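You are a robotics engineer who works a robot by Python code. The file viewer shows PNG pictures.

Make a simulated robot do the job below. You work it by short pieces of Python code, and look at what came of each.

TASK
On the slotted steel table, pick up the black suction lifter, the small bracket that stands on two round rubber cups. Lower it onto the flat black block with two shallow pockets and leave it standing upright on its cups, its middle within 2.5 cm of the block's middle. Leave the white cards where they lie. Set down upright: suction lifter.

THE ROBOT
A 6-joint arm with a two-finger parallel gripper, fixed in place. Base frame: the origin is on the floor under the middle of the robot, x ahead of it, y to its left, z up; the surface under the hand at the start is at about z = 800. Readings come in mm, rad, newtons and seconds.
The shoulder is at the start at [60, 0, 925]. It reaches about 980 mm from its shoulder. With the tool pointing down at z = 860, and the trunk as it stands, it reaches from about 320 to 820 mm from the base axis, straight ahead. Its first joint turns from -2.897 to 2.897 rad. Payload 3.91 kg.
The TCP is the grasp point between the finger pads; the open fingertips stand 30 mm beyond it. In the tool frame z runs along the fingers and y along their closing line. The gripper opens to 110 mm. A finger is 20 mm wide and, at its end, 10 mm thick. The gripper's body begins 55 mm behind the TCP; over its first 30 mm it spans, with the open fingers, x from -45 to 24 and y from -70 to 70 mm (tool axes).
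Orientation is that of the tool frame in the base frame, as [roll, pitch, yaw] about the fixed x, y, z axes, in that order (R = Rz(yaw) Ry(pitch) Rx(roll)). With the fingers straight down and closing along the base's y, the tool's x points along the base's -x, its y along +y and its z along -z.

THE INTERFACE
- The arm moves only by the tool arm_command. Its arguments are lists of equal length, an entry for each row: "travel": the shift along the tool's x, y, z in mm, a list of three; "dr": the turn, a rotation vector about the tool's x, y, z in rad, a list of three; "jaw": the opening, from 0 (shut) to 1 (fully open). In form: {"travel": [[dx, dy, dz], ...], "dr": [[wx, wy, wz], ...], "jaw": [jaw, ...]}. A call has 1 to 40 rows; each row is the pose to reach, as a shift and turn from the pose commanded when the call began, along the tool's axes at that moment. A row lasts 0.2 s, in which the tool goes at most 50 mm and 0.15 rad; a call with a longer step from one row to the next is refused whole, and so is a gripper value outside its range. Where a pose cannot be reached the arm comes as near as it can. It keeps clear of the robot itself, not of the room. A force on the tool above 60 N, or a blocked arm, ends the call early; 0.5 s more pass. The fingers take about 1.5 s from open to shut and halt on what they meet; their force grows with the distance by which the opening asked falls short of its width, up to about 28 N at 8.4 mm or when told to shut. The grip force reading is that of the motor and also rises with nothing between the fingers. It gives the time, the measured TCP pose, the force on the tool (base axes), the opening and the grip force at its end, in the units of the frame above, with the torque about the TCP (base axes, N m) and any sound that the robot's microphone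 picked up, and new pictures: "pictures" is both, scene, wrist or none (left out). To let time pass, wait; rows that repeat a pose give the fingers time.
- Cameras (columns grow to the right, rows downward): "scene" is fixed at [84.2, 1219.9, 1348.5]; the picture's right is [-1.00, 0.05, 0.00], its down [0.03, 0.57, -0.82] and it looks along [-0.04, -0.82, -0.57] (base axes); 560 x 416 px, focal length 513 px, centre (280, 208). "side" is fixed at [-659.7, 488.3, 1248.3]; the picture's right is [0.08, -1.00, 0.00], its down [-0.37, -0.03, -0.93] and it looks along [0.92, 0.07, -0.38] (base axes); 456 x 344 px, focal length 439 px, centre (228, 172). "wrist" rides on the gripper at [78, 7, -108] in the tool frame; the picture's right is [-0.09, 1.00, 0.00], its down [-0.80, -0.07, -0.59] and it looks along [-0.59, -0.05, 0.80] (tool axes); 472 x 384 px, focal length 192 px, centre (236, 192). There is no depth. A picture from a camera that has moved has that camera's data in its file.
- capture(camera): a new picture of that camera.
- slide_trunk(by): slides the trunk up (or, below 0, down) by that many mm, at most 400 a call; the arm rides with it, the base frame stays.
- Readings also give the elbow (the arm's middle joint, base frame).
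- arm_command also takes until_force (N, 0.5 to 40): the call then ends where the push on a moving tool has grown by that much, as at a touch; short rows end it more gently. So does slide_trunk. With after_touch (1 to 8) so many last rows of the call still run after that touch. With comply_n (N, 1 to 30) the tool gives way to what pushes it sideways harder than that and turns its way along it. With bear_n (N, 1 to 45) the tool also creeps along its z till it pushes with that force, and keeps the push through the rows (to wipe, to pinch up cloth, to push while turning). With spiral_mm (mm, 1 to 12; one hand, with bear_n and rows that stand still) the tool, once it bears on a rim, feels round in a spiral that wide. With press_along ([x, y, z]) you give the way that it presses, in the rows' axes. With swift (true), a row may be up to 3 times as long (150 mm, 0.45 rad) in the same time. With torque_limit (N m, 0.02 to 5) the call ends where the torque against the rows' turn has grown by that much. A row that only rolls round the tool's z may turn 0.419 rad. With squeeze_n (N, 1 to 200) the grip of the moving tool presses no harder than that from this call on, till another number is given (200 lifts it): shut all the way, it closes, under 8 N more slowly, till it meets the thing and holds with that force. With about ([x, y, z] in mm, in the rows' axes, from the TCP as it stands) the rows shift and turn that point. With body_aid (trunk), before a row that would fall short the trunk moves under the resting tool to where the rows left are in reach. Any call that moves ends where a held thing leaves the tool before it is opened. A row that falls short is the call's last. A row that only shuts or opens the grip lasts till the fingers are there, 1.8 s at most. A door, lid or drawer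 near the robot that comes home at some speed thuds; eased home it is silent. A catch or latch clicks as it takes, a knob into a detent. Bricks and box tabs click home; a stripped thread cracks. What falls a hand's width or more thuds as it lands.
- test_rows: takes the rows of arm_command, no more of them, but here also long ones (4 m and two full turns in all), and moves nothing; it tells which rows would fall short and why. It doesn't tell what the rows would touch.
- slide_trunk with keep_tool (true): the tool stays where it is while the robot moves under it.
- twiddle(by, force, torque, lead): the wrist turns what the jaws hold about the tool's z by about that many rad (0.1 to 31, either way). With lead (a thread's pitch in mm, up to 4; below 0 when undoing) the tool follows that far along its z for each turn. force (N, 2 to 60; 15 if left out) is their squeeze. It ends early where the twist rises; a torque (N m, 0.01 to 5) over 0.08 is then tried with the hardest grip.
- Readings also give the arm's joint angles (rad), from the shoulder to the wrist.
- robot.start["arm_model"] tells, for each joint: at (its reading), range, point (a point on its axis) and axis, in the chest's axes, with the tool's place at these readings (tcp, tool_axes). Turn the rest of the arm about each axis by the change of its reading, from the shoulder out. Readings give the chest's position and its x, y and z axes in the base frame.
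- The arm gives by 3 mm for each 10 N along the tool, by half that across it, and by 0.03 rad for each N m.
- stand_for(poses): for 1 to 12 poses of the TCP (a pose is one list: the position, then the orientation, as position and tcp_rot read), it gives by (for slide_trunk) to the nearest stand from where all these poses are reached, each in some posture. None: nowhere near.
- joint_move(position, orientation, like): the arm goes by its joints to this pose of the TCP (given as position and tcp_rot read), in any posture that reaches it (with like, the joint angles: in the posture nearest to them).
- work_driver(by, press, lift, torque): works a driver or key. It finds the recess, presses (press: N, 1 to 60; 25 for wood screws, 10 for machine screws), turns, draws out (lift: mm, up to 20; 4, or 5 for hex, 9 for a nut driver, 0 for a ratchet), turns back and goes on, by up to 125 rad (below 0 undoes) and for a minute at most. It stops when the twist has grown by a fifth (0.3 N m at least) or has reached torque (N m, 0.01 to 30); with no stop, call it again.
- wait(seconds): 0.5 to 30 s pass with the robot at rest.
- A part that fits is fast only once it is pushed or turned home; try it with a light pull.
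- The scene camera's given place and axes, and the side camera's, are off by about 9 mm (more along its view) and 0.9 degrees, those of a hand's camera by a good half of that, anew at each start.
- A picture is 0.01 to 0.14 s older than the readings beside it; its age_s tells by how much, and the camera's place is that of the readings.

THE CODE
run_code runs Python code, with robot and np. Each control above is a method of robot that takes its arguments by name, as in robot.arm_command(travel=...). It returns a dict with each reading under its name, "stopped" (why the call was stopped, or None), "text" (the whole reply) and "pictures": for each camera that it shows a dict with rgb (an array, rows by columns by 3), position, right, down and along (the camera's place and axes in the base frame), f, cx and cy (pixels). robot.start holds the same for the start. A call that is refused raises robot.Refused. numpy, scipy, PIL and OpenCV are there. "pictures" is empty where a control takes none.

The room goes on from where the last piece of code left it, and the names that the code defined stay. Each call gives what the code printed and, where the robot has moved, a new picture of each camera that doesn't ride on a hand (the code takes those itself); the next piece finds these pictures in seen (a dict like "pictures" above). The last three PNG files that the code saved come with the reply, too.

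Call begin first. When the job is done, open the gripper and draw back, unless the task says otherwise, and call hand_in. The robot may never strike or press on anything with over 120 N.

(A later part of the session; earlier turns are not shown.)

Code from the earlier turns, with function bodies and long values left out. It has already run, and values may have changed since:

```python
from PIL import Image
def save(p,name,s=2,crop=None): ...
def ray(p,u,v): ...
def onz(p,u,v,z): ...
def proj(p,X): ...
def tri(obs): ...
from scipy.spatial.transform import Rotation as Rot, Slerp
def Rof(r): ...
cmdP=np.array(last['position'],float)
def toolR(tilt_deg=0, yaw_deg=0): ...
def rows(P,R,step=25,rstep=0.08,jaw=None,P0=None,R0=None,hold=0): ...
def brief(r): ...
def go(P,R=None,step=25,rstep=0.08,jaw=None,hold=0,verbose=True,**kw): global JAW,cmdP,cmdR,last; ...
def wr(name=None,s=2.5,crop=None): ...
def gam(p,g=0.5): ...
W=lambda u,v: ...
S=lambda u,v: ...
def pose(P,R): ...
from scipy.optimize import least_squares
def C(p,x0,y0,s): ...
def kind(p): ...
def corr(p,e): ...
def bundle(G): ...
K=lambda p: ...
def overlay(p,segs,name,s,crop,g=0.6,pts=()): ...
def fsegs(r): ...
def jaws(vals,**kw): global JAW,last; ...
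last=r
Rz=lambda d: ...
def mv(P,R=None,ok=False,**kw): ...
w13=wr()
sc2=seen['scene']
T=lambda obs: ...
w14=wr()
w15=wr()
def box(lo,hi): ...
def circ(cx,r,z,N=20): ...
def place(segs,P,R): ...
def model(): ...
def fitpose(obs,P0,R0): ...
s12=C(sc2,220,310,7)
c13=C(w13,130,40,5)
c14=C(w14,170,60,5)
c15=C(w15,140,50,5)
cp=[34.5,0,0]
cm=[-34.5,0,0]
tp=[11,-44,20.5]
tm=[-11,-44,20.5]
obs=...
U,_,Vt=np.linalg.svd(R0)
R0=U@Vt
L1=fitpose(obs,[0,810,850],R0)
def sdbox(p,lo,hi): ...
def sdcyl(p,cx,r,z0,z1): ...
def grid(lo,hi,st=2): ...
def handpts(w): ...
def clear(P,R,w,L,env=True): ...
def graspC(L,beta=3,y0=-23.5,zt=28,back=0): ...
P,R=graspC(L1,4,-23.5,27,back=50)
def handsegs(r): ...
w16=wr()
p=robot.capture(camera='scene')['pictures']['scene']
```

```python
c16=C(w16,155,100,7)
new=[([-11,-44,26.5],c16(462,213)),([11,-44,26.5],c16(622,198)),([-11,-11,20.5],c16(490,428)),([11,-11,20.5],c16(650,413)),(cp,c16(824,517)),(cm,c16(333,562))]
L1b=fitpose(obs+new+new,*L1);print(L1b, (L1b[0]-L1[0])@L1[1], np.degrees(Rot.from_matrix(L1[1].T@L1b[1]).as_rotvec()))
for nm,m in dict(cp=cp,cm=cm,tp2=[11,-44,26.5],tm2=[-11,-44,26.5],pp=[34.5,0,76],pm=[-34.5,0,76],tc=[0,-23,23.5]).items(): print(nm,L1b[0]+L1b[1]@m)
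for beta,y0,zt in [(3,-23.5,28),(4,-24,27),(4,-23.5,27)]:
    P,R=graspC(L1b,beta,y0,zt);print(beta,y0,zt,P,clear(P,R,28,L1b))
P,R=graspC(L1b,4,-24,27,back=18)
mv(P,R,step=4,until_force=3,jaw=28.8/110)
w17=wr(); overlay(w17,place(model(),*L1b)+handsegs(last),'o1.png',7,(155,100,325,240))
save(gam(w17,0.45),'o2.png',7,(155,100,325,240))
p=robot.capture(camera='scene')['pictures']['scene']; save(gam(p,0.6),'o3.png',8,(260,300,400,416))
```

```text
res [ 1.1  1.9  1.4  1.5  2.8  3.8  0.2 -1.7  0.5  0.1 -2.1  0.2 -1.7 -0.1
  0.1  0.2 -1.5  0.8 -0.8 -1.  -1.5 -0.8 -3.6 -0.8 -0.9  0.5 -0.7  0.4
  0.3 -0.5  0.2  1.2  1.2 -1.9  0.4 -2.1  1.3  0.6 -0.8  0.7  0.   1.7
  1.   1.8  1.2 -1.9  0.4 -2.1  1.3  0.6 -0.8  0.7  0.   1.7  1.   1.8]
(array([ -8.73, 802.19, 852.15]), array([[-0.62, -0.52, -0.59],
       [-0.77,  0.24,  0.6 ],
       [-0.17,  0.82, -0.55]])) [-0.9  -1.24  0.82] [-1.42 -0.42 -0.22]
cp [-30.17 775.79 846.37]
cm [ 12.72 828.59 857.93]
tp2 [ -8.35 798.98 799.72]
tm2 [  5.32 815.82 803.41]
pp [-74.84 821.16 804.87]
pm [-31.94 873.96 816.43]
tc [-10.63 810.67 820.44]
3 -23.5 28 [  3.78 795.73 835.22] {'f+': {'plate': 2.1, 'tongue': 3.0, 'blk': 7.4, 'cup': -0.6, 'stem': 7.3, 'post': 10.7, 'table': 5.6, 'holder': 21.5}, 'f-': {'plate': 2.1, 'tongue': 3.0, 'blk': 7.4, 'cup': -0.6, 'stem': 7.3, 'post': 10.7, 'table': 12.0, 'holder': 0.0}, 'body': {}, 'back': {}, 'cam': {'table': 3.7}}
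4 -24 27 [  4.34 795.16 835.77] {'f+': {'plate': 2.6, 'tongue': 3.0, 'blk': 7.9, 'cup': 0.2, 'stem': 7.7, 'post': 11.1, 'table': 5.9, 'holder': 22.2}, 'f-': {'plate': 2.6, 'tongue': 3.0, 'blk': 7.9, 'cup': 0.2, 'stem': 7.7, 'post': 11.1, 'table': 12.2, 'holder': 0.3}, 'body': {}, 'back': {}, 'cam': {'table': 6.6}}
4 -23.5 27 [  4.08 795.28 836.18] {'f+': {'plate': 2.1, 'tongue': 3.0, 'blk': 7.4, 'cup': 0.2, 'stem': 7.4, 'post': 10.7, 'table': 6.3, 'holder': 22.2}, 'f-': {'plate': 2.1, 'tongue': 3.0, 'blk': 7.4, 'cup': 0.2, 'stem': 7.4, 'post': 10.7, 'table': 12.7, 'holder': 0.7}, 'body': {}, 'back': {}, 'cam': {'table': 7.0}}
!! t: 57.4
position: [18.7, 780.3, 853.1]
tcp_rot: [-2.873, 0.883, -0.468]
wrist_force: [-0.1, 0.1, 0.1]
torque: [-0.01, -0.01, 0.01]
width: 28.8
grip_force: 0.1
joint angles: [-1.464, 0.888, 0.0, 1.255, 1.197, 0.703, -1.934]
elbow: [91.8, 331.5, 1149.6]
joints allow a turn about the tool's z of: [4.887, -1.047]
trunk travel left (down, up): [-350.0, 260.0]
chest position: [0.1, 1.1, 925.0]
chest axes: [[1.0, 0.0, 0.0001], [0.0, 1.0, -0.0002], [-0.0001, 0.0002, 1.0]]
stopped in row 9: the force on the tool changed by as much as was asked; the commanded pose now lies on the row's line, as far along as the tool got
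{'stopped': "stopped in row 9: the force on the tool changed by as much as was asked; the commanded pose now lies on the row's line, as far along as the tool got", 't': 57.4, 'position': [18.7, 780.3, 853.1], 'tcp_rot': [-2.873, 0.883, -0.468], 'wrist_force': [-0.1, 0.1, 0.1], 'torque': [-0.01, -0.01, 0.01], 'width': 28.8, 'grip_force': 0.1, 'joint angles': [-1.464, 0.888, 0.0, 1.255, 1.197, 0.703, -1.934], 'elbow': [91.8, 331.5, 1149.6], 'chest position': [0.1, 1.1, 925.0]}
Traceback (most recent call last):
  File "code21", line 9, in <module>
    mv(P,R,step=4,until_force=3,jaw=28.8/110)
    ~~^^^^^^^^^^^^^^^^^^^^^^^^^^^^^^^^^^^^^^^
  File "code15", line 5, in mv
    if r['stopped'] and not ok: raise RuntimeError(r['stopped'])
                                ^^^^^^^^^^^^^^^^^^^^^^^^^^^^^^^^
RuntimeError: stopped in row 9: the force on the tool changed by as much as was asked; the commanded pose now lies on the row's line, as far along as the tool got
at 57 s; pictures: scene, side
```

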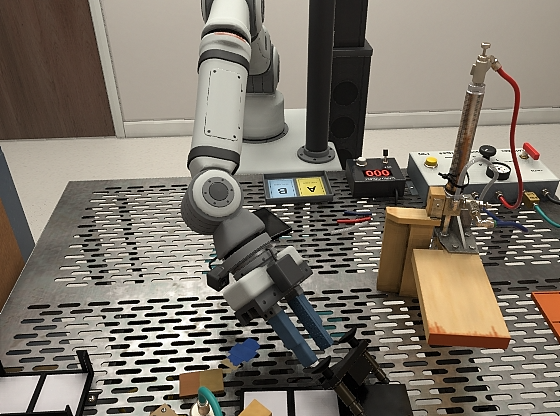

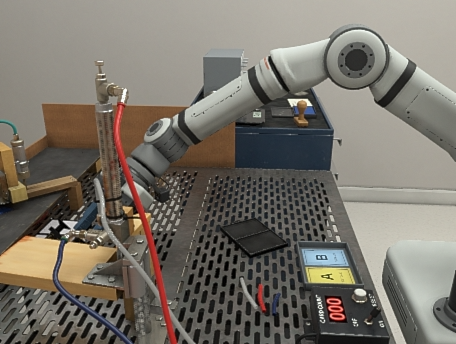

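```python
print((np.array(last['position'])+30*Rof(last)[:,2]-L1b[0])@L1b[1], clear(np.array(last['position']),Rof(last),28.8,L1b))
w17=wr(); overlay(w17,place(model(),*L1b)+handsegs(last),'o1.png',7,(155,100,325,240))
save(gam(w17,0.45),'o2.png',7,(155,100,325,240))
p=robot.capture(camera='scene')['pictures']['scene']; sc17=p
Image.fromarray(np.hstack([np.array(Image.fromarray(gam(q,0.6)[310:416,290:400]).resize((770,742),Image.LANCZOS)) for q in (sc2,p)])).save('o3.png')
```

```text
[ -0.37 -21.16   0.2 ] {'f+': {'plate': 19.5, 'tongue': 19.8, 'cup': 1.1, 'stem': 8.9, 'table': 22.9}, 'f-': {'plate': 19.4, 'tongue': 19.8, 'cup': 0.5, 'stem': 8.3, 'holder': 21.3}, 'body': {}, 'back': {}, 'cam': {}}
at 57 s; pictures: o1.png, o2.png, o3.png
```

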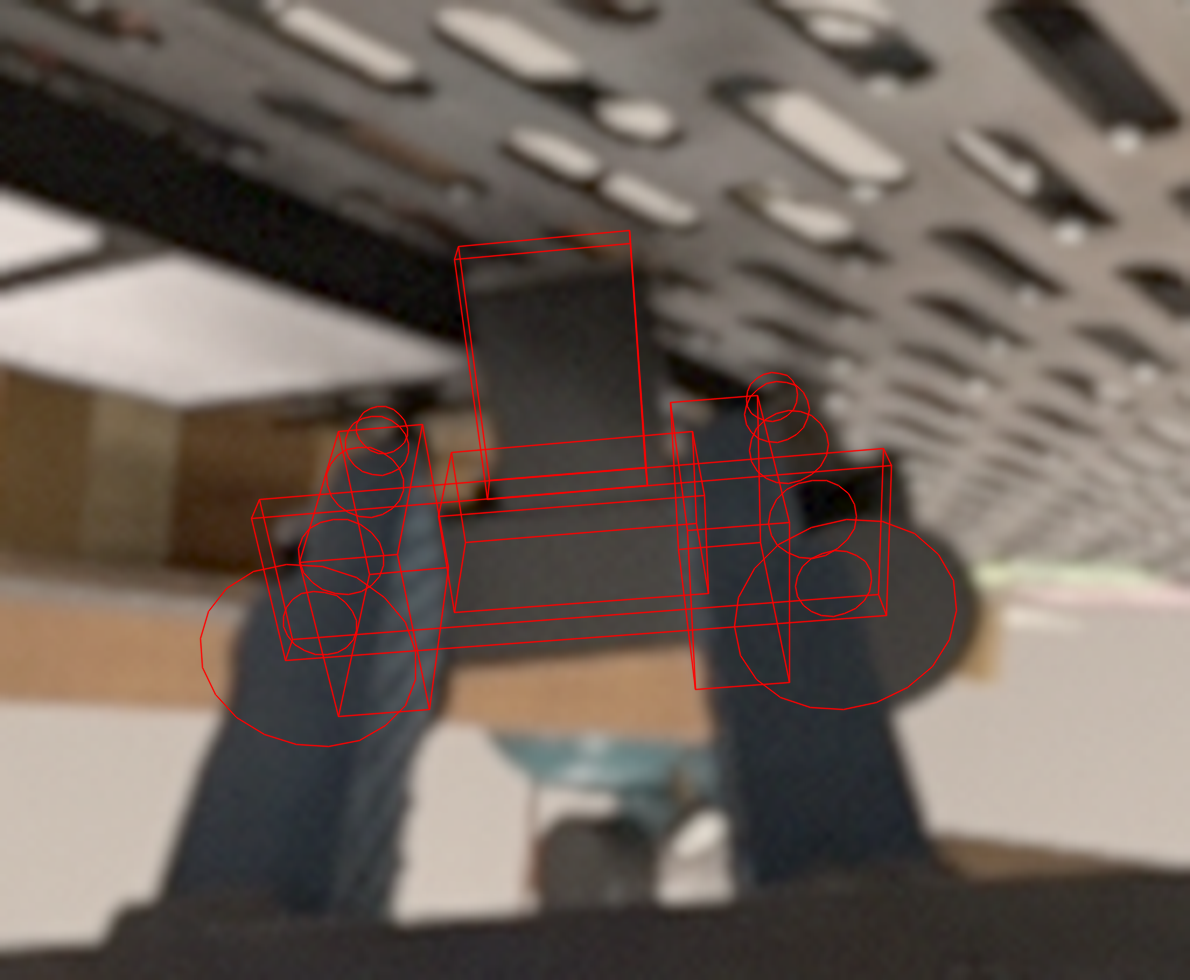

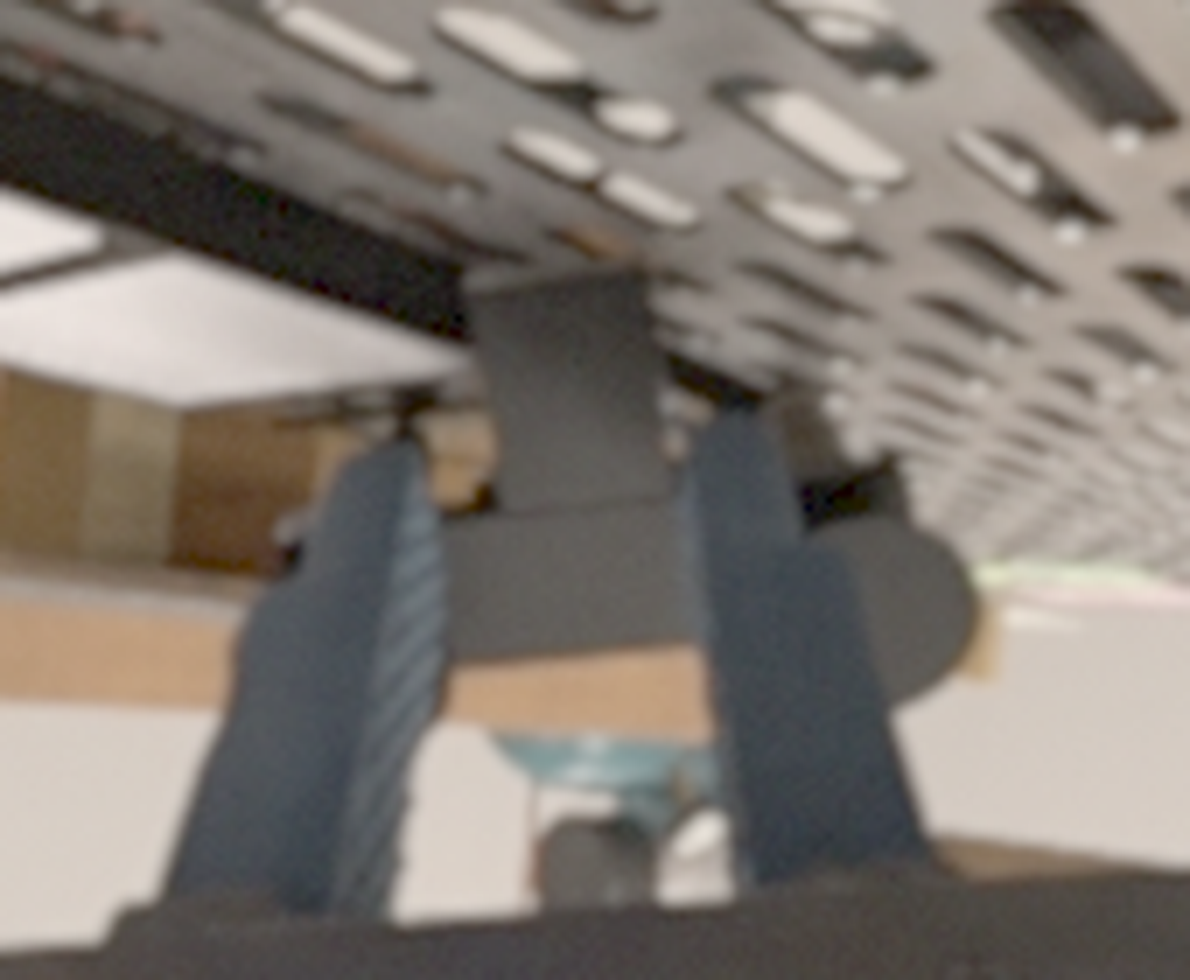

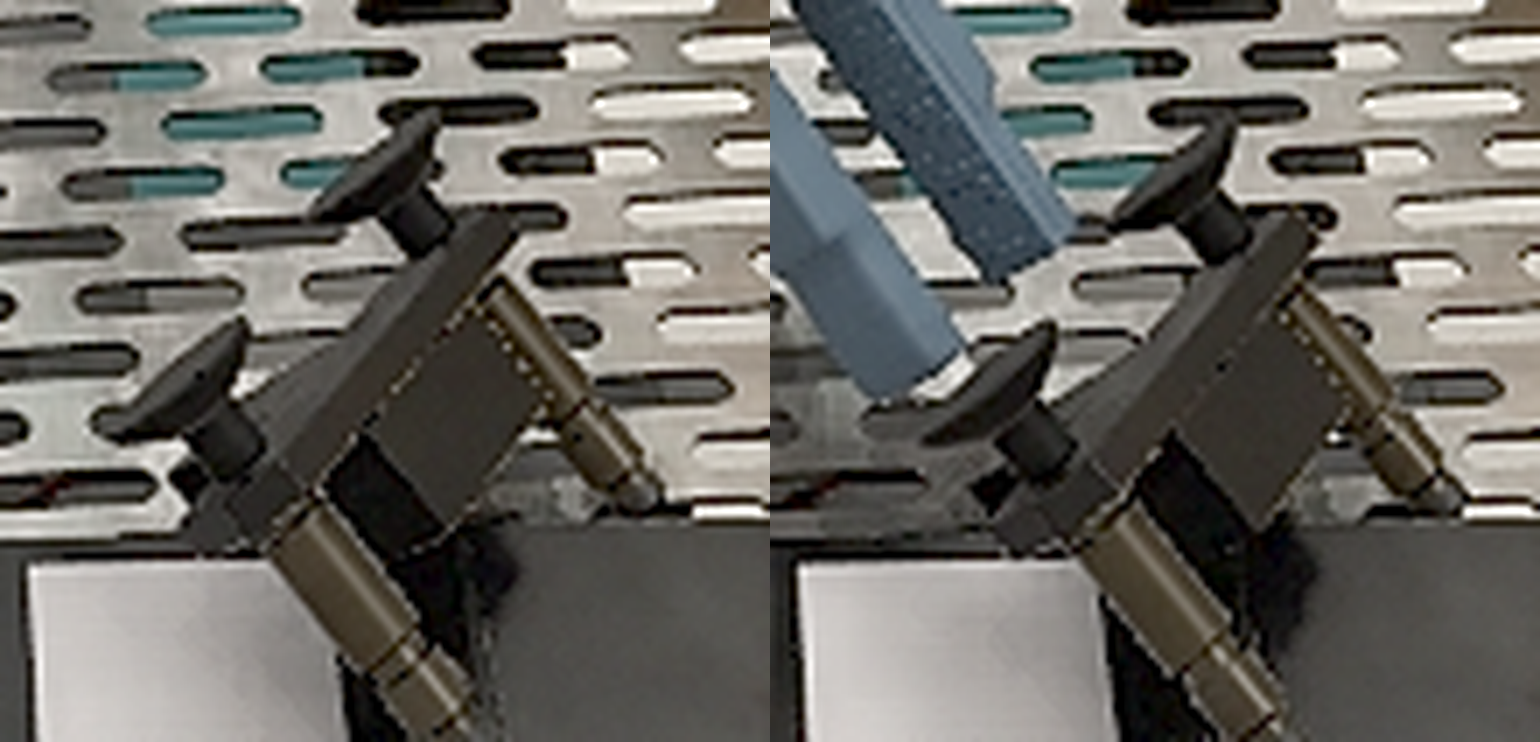

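```python
c17=C(w17,155,100,7); s17=C(sc17,290-770/7,310,7)
save(gam(sc17,0.6),'o3.png',10,(290,315,400,416))
ob=[([-11,-44,20.5],c17(470,293)),([11,-44,20.5],c17(645,272)),([-11,-11,20.5],c17(497,512)),([11,-11,20.5],c17(668,497)),(cp,c17(865,610)),(cm,c17(345,655))]
ob2=[(cp,s17(1174,170)),(cm,s17(990,384)),([34.5,0,76],s17(1452,503)),([-34.5,0,54],s17(1203,668)),([34.5,0,54],s17(1378,418))]
L2=fitpose(ob+ob+ob2,*L1b);print(L2,(L2[0]-L1b[0])@L1b[1],np.degrees(Rot.from_matrix(L1b[1].T@L2[1]).as_rotvec()))
for nm,m in dict(cp=cp,cm=cm,tp2=[11,-44,26.5],tm2=[-11,-44,26.5],pp=[34.5,0,76],pm=[-34.5,0,76],tc=[0,-23,23.5]).items(): print(nm,L2[0]+L2[1]@m)
print((np.array(last['position'])+30*Rof(last)[:,2]-L2[0])@L2[1])
overlay(w17,place(model(),*L2)+handsegs(last),'o1.png',7,(155,100,325,240))
overlay(sc17,place(model(),*L2)+handsegs(last),'o3.png',10,(290,315,400,416))
# camera clearance seen from the side camera
sdp=robot.capture(camera='side')['pictures']['side']
overlay(sdp,place(box([62,-12,-140],[105,26,-95]),np.array(last['position']),Rof(last)),'o2.png',9,(110,130,220,240))
```

```text
res [ 0.2 -1.5 -0.2 -1.6  1.9  0.1 -0.2 -0.2 -0.3  1.9 -0.7  2.8  0.2 -1.5
 -0.2 -1.6  1.9  0.1 -0.2 -0.2 -0.3  1.9 -0.7  2.8  0.4  0.7  0.5  0.1
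  0.6  1.8  0.5 -2.5 -0.5 -0.3]
(array([-13.99, 802.62, 853.15]), array([[-0.59, -0.55, -0.59],
       [-0.78,  0.22,  0.58],
       [-0.19,  0.81, -0.56]])) [2.78 3.64 2.8 ] [ 0.65  0.9  -2.08]
cp [-34.44 775.61 846.65]
cm [  6.47 829.62 859.65]
tp2 [-12.12 799.77 800.73]
tm2 [  0.93 816.99 804.87]
pp [-79.37 819.85 804.22]
pm [-38.46 873.87 817.22]
tc [-15.3  811.24 821.44]
[ -2.2  -24.93  -2.36]
at 57 s; pictures: o1.png, o3.png, o2.png
```

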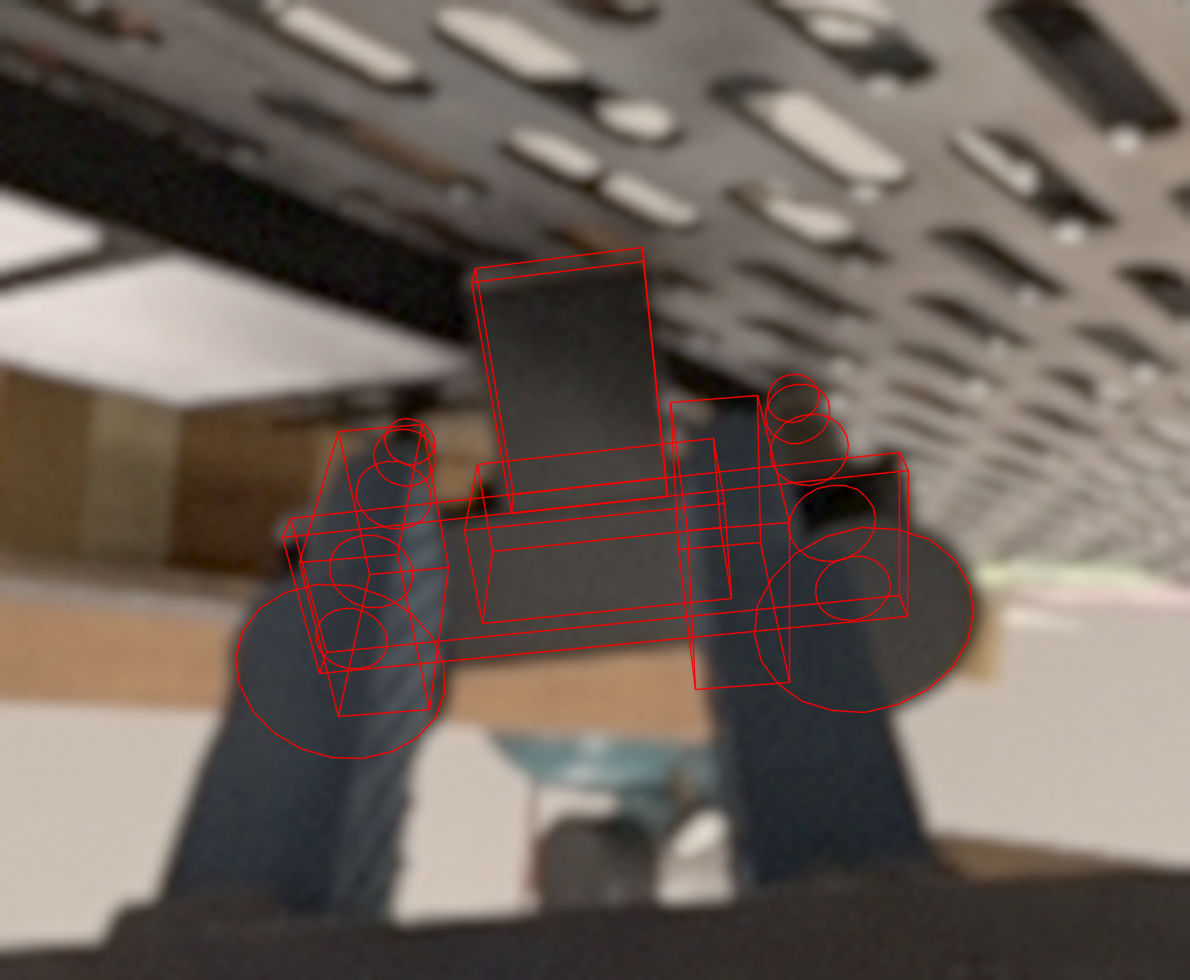

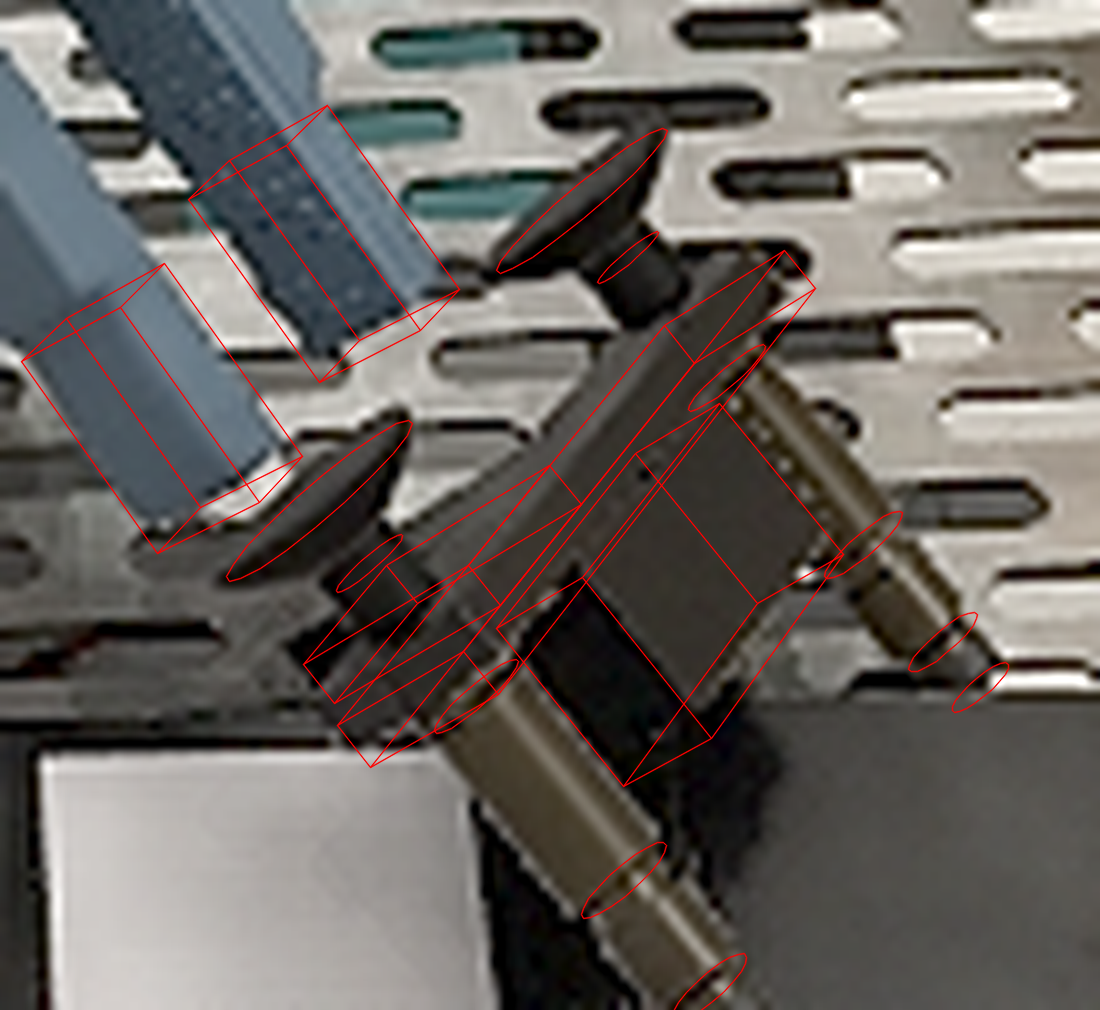

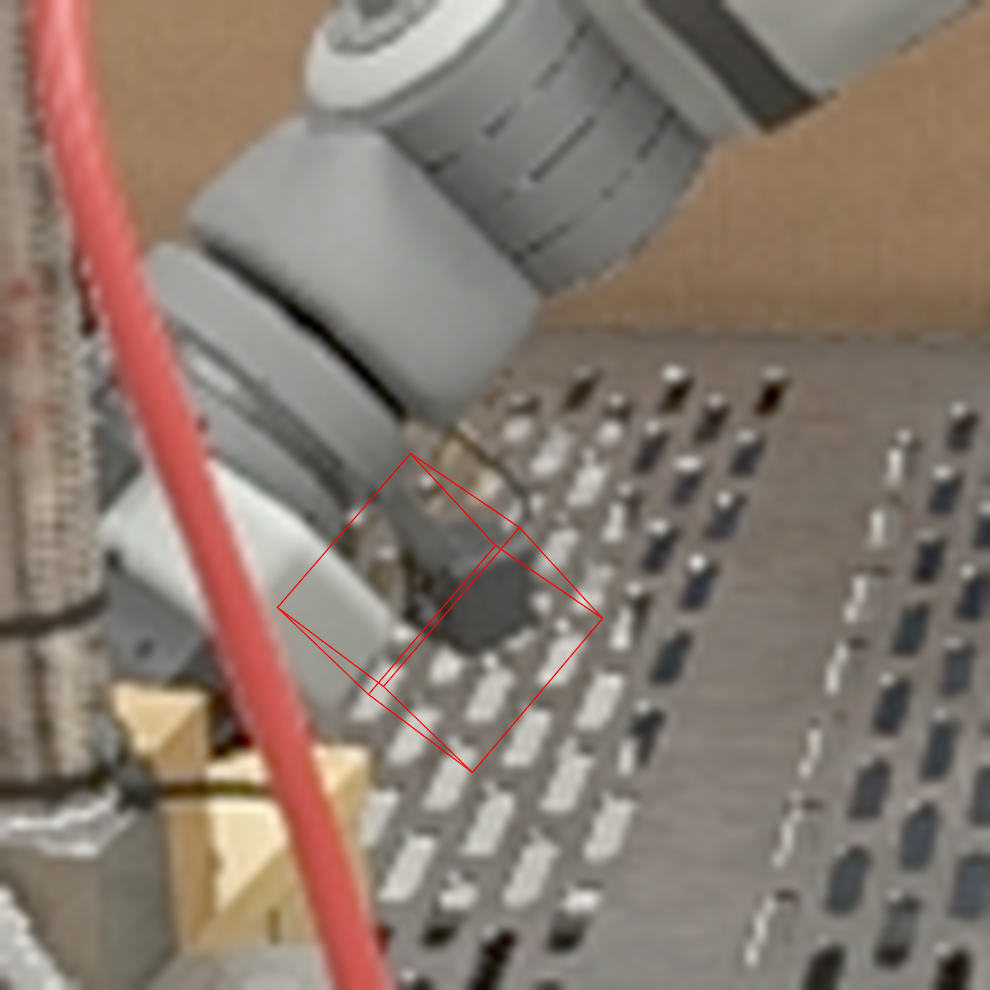

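```python
def graspC(L,beta=3,y0=-23.5,zt=28,back=0,x0=0):
    b=np.radians(beta);t=np.array([0,-np.sin(b),np.cos(b)]);y=np.array([1.,0,0]);x=np.cross(y,t)
    return L[0]+L[1]@(np.array([x0,y0,zt])-(30+back)*t),L[1]@np.c_[x,y,t]
P,R=graspC(L2,-2,-25.5,27,back=32,x0=-0.7)
mv(P,R,step=2,rstep=0.03,until_force=3)
P,R=graspC(L2,-2,-25.5,27,back=13,x0=-0.7)
r=go(P,R,step=2,until_force=2,verbose=False);brief(r)
print((np.array(last['position'])+30*Rof(last)[:,2]-L2[0])@L2[1], clear(np.array(last['position']),Rof(last),28.8,L2))
w18=wr(); overlay(w18,place(model(),*L2)+handsegs(last),'o1.png',7,(155,100,325,240))
save(gam(w18,0.45),'o2.png',7,(155,100,325,240))
sc18=robot.capture(camera='scene')['pictures']['scene']
Image.fromarray(np.hstack([np.array(Image.fromarray(gam(q,0.6)[310:416,290:400]).resize((770,742),Image.LANCZOS)) for q in (sc17,sc18)])).save('o3.png')
```

```text
{'stopped': None, 't': 58.7, 'position': [21.6, 775.4, 851.2], 'tcp_rot': [-2.791, 0.981, -0.362], 'wrist_force': [-0.3, 0.3, 0.1], 'torque': [0.02, -0.02, 0.01], 'width': 28.8, 'grip_force': 0.0, 'joint angles': [-1.438, 0.901, 0.0, 1.295, 1.391, 0.766, -2.157], 'elbow': [102.7, 333.9, 1143.2], 'chest position': [0.1, 0.9, 925.1]}
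{'stopped': None, 't': 61.0, 'position': [11.3, 788.0, 841.4], 'tcp_rot': [-2.792, 0.98, -0.362], 'wrist_force': [0.9, 0.3, -0.4], 'torque': [0.01, -0.01, 0.02], 'width': 28.8, 'grip_force': 0.2, 'joint angles': [-1.457, 0.939, 0.0, 1.246, 1.386, 0.752, -2.136], 'elbow': [101.7, 342.6, 1130.0], 'chest position': [0.2, 1.0, 925.0]}
[ -1.57 -25.3   13.07] {'f+': {'plate': 8.8, 'tongue': 7.2, 'blk': 16.5, 'cup': 5.2, 'stem': 12.2, 'post': 18.4, 'table': 12.7}, 'f-': {'plate': 9.1, 'tongue': 8.7, 'blk': 16.8, 'cup': 3.6, 'stem': 10.6, 'post': 17.6, 'table': 20.1, 'holder': 9.2}, 'body': {}, 'back': {}, 'cam': {'table': -1.0}}
at 61 s; pictures: scene, side, o1.png, o2.png, o3.png
```

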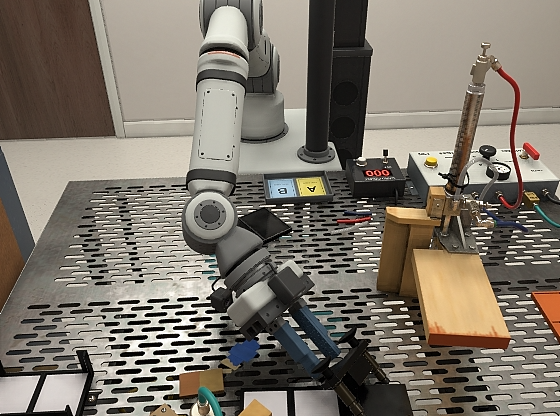

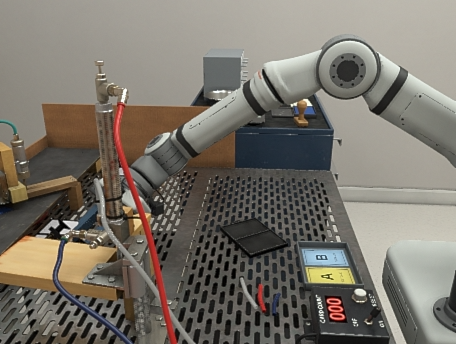

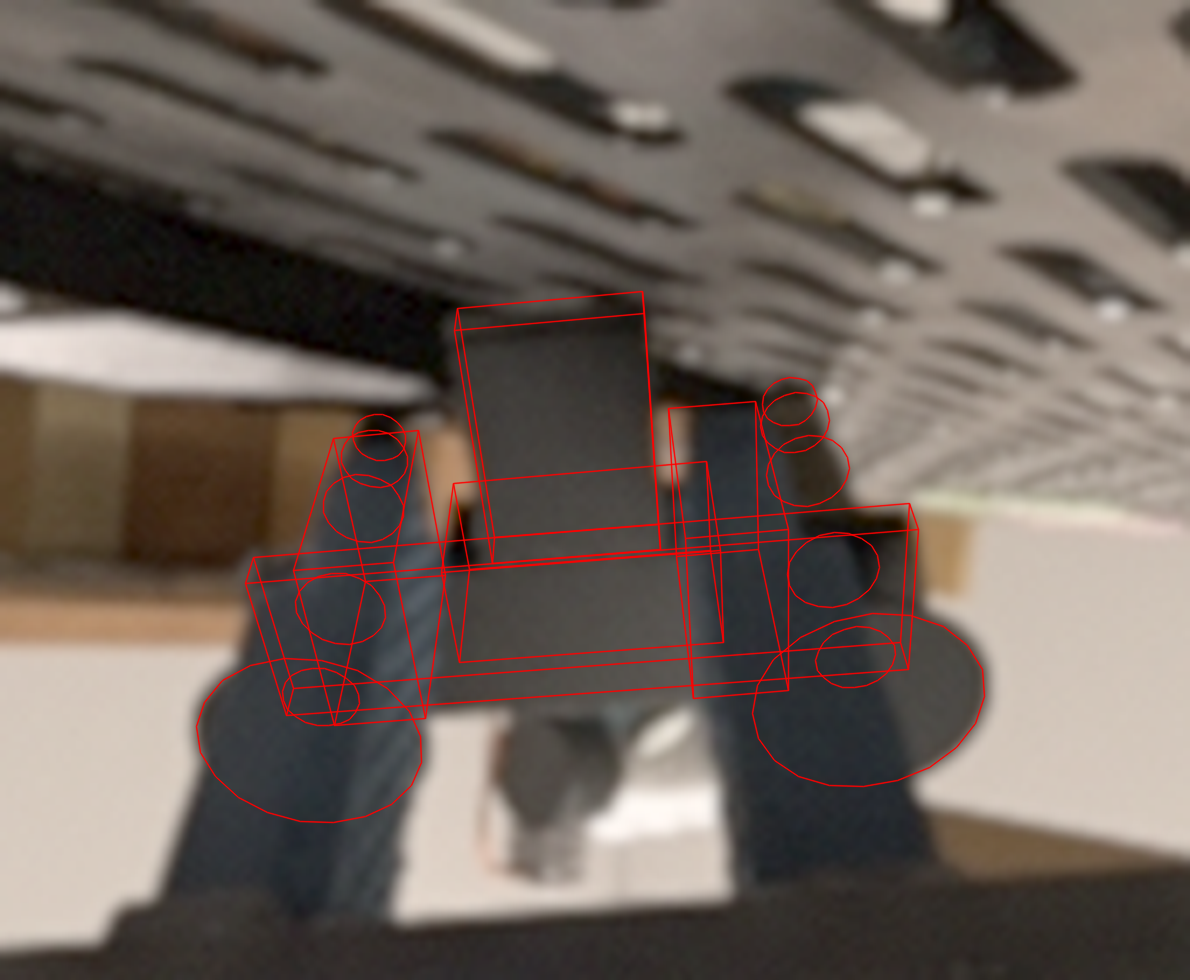

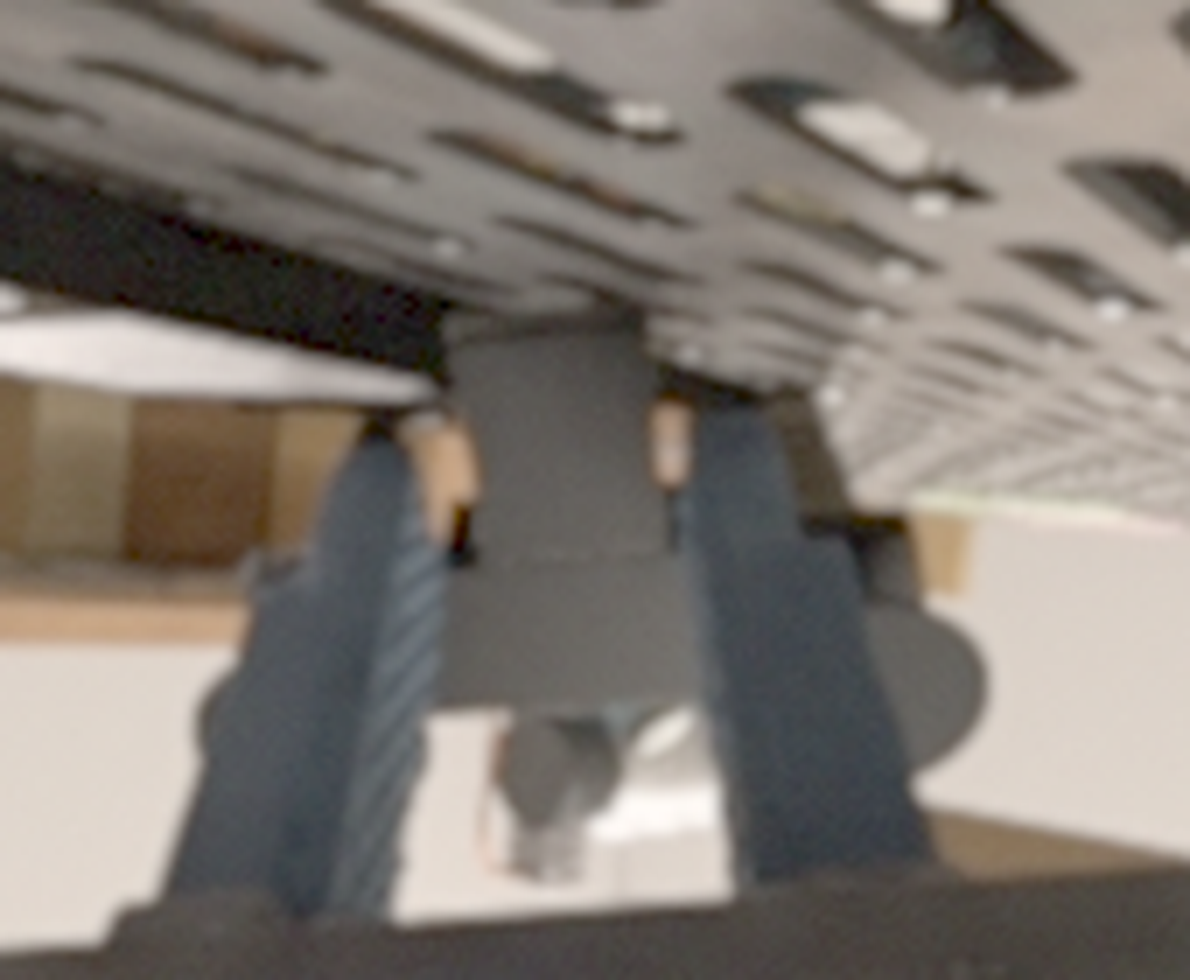

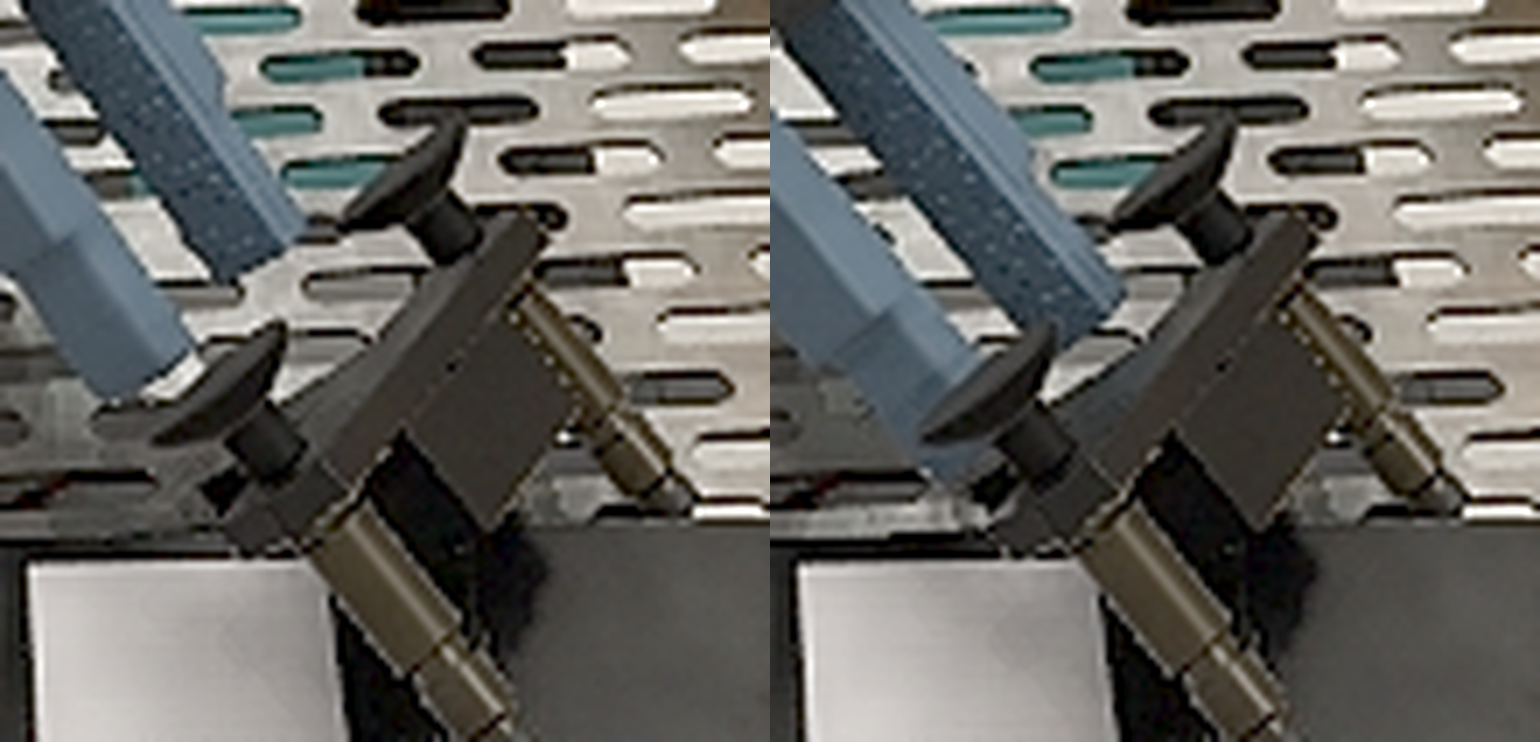

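```python
print(K(w18)['position'])
P=cmdP+L2[1]@np.array([0.6,1.8,14.5])
r=go(P,None,step=1.5,until_force=2.5,verbose=False);brief(r)
print((np.array(last['position'])+30*Rof(last)[:,2]-L2[0])@L2[1], clear(np.array(last['position']),Rof(last),28.8,L2))
w19=wr(); overlay(w19,place(model(),*L2)+handsegs(last),'o1.png',7,(155,100,325,240))
save(gam(w19,0.45),'o2.png',7,(155,100,325,240))
sc19=robot.capture(camera='scene')['pictures']['scene']
Image.fromarray(np.hstack([np.array(Image.fromarray(gam(q,0.6)[310:416,290:400]).resize((770,742),Image.LANCZOS)) for q in (sc18,sc19)])).save('o3.png')
```

```text
[113.9  699.04 830.47]
{'stopped': None, 't': 63.4, 'position': [1.9, 795.7, 833.5], 'tcp_rot': [-2.792, 0.98, -0.362], 'wrist_force': [-1.0, 0.1, 0.0], 'torque': [0.01, 0.02, 0.01], 'width': 28.8, 'grip_force': 0.1, 'joint angles': [-1.475, 0.967, 0.0, 1.21, 1.384, 0.74, -2.119], 'elbow': [91.8, 349.3, 1124.6], 'chest position': [0.1, 1.1, 925.0]}
[ -0.54 -24.85  27.52] {'f+': {'plate': 3.9, 'tongue': 2.9, 'blk': 8.8, 'cup': 2.8, 'stem': 11.0, 'post': 11.9, 'table': 4.8, 'holder': 22.0}, 'f-': {'plate': 3.9, 'tongue': 3.9, 'blk': 8.9, 'cup': 2.8, 'stem': 11.0, 'post': 11.4, 'table': 12.2, 'holder': 0.0}, 'body': {}, 'back': {}, 'cam': {'table': -8.9}}
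at 63 s; pictures: scene, side, o1.png, o2.png, o3.png
```

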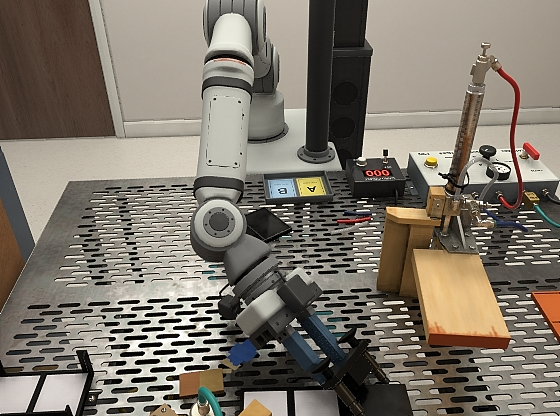

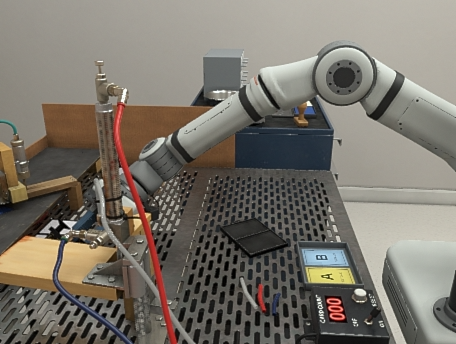

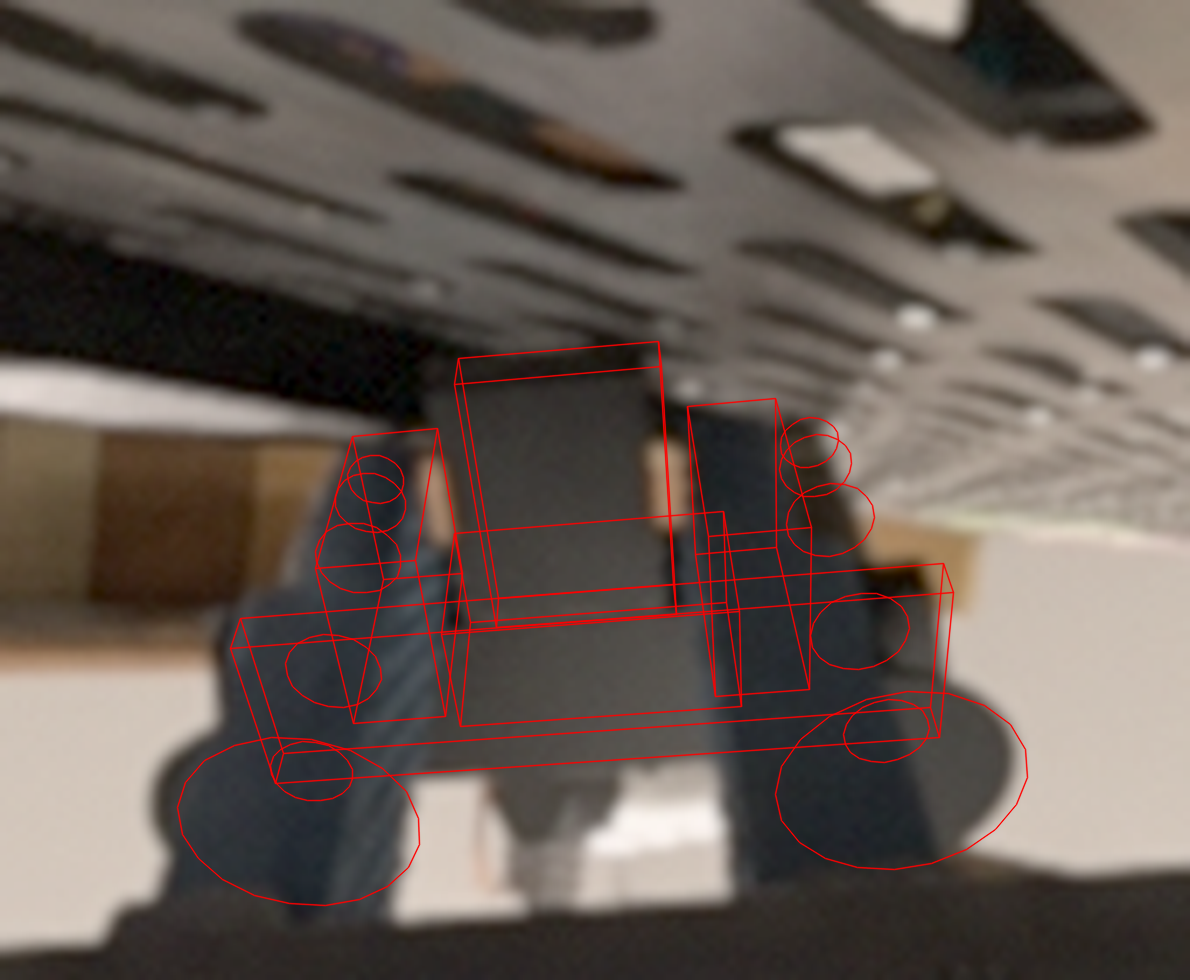

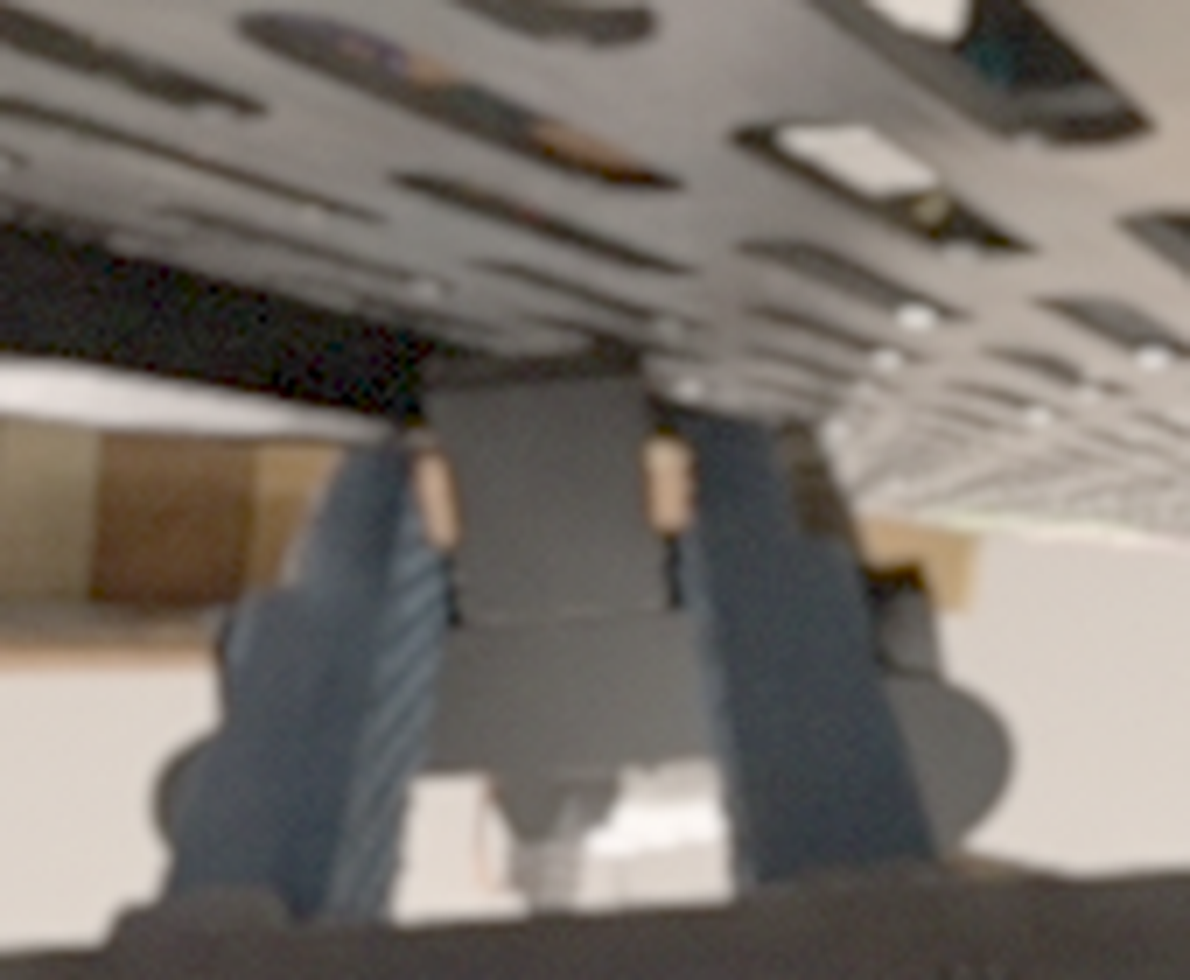

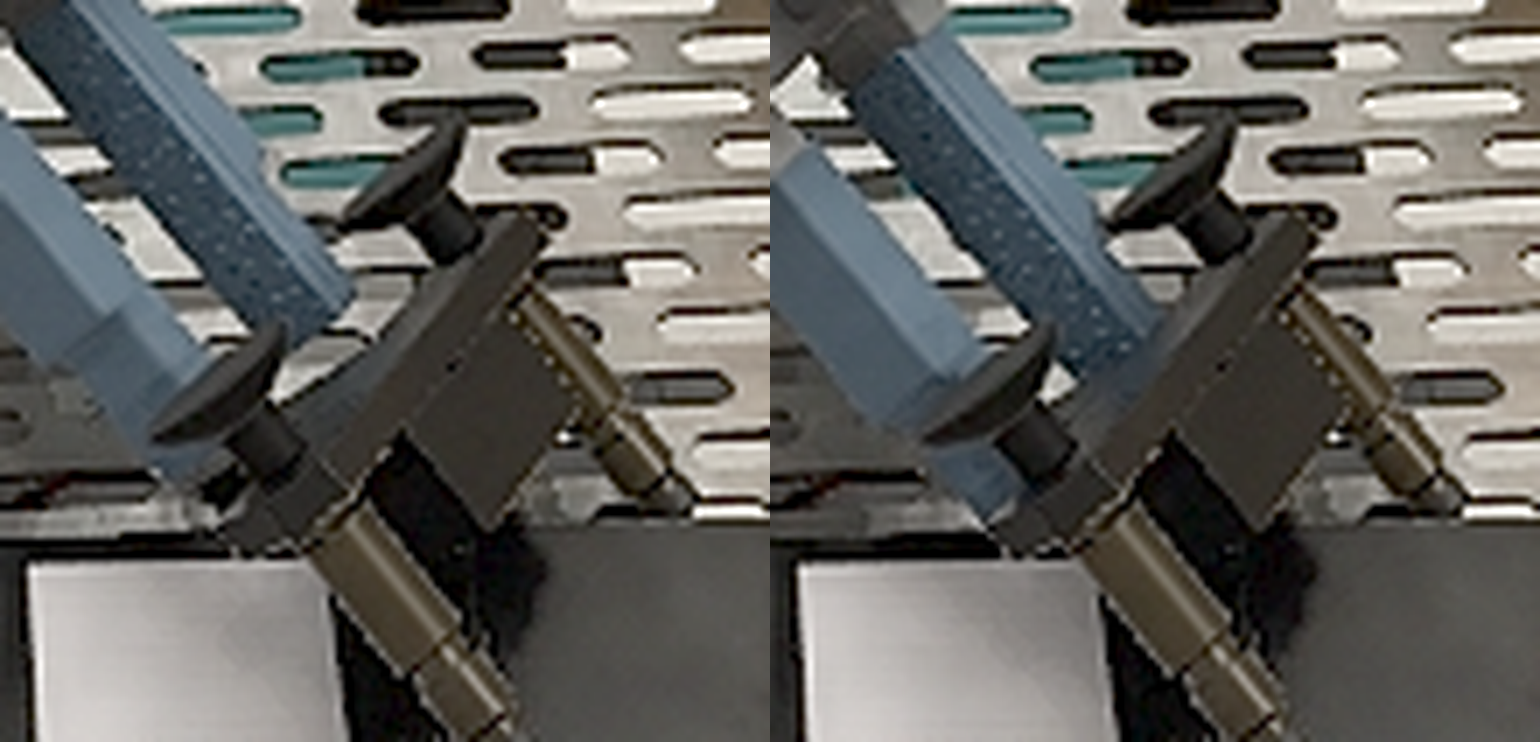

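```python
P=cmdP+L2[1]@np.array([-0.5,1.5,2.0])
r=go(P,None,step=1,until_force=2.5,verbose=False);brief(r)
jaws([0.22,0.19,0.15,0.1,0.1],squeeze_n=200)
w20=wr(); save(gam(w20,0.45),'o1.png',6,(155,100,325,260))
g1=dict(last)
if 18<last['width']<25:
    r=go(cmdP+[0,0,8],None,step=2,verbose=False);brief(r)
    r=robot.wait(seconds=2);brief(r);last=r
    w21=wr(); save(gam(w21,0.45),'o2.png',6,(155,100,325,260))
    save(gam(robot.capture(camera='scene')['pictures']['scene'],0.6),'o3.png',8,(270,300,400,416))
```

```text
{'stopped': None, 't': 64.4, 'position': [0.0, 798.7, 834.8], 'tcp_rot': [-2.792, 0.98, -0.362], 'wrist_force': [0.5, -0.4, -0.5], 'torque': [-0.01, -0.02, -0.04], 'width': 28.9, 'grip_force': 0.4, 'joint angles': [-1.477, 0.972, 0.0, 1.197, 1.377, 0.74, -2.108], 'elbow': [92.3, 351.0, 1119.9], 'chest position': [0.2, 1.1, 925.0]}
{'stopped': None, 't': 65.8, 'position': [-0.2, 798.3, 834.6], 'tcp_rot': [-2.791, 0.981, -0.363], 'wrist_force': [0.0, 0.8, 1.3], 'torque': [0.0, -0.02, -0.01], 'width': 23.6, 'grip_force': 27.6, 'joint angles': [-1.477, 0.972, 0.0, 1.199, 1.381, 0.74, -2.112], 'elbow': [92.3, 351.0, 1119.9], 'chest position': [0.2, 1.0, 925.1]}
{'stopped': None, 't': 66.9, 'position': [-0.2, 797.2, 843.7], 'tcp_rot': [-2.793, 0.979, -0.363], 'wrist_force': [0.8, -0.1, -0.3], 'torque': [-0.03, 0.01, 0.02], 'width': 23.6, 'grip_force': 27.6, 'joint angles': [-1.477, 0.96, 0.0, 1.197, 1.363, 0.742, -2.093], 'elbow': [94.7, 346.6, 1120.8], 'chest position': [0.2, 1.1, 925.0]}
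{'stopped': None, 't': 68.9, 'position': [-0.2, 797.2, 843.5], 'tcp_rot': [-2.793, 0.979, -0.363], 'wrist_force': [0.0, -0.2, 0.0], 'torque': [-0.01, -0.07, -0.02], 'width': 23.6, 'grip_force': 28.1, 'joint angles': [-1.477, 0.96, 0.0, 1.197, 1.365, 0.742, -2.093], 'elbow': [94.7, 346.6, 1120.8], 'chest position': [0.2, 1.1, 925.0]}
at 69 s; pictures: scene, side, o1.png, o2.png, o3.png
```

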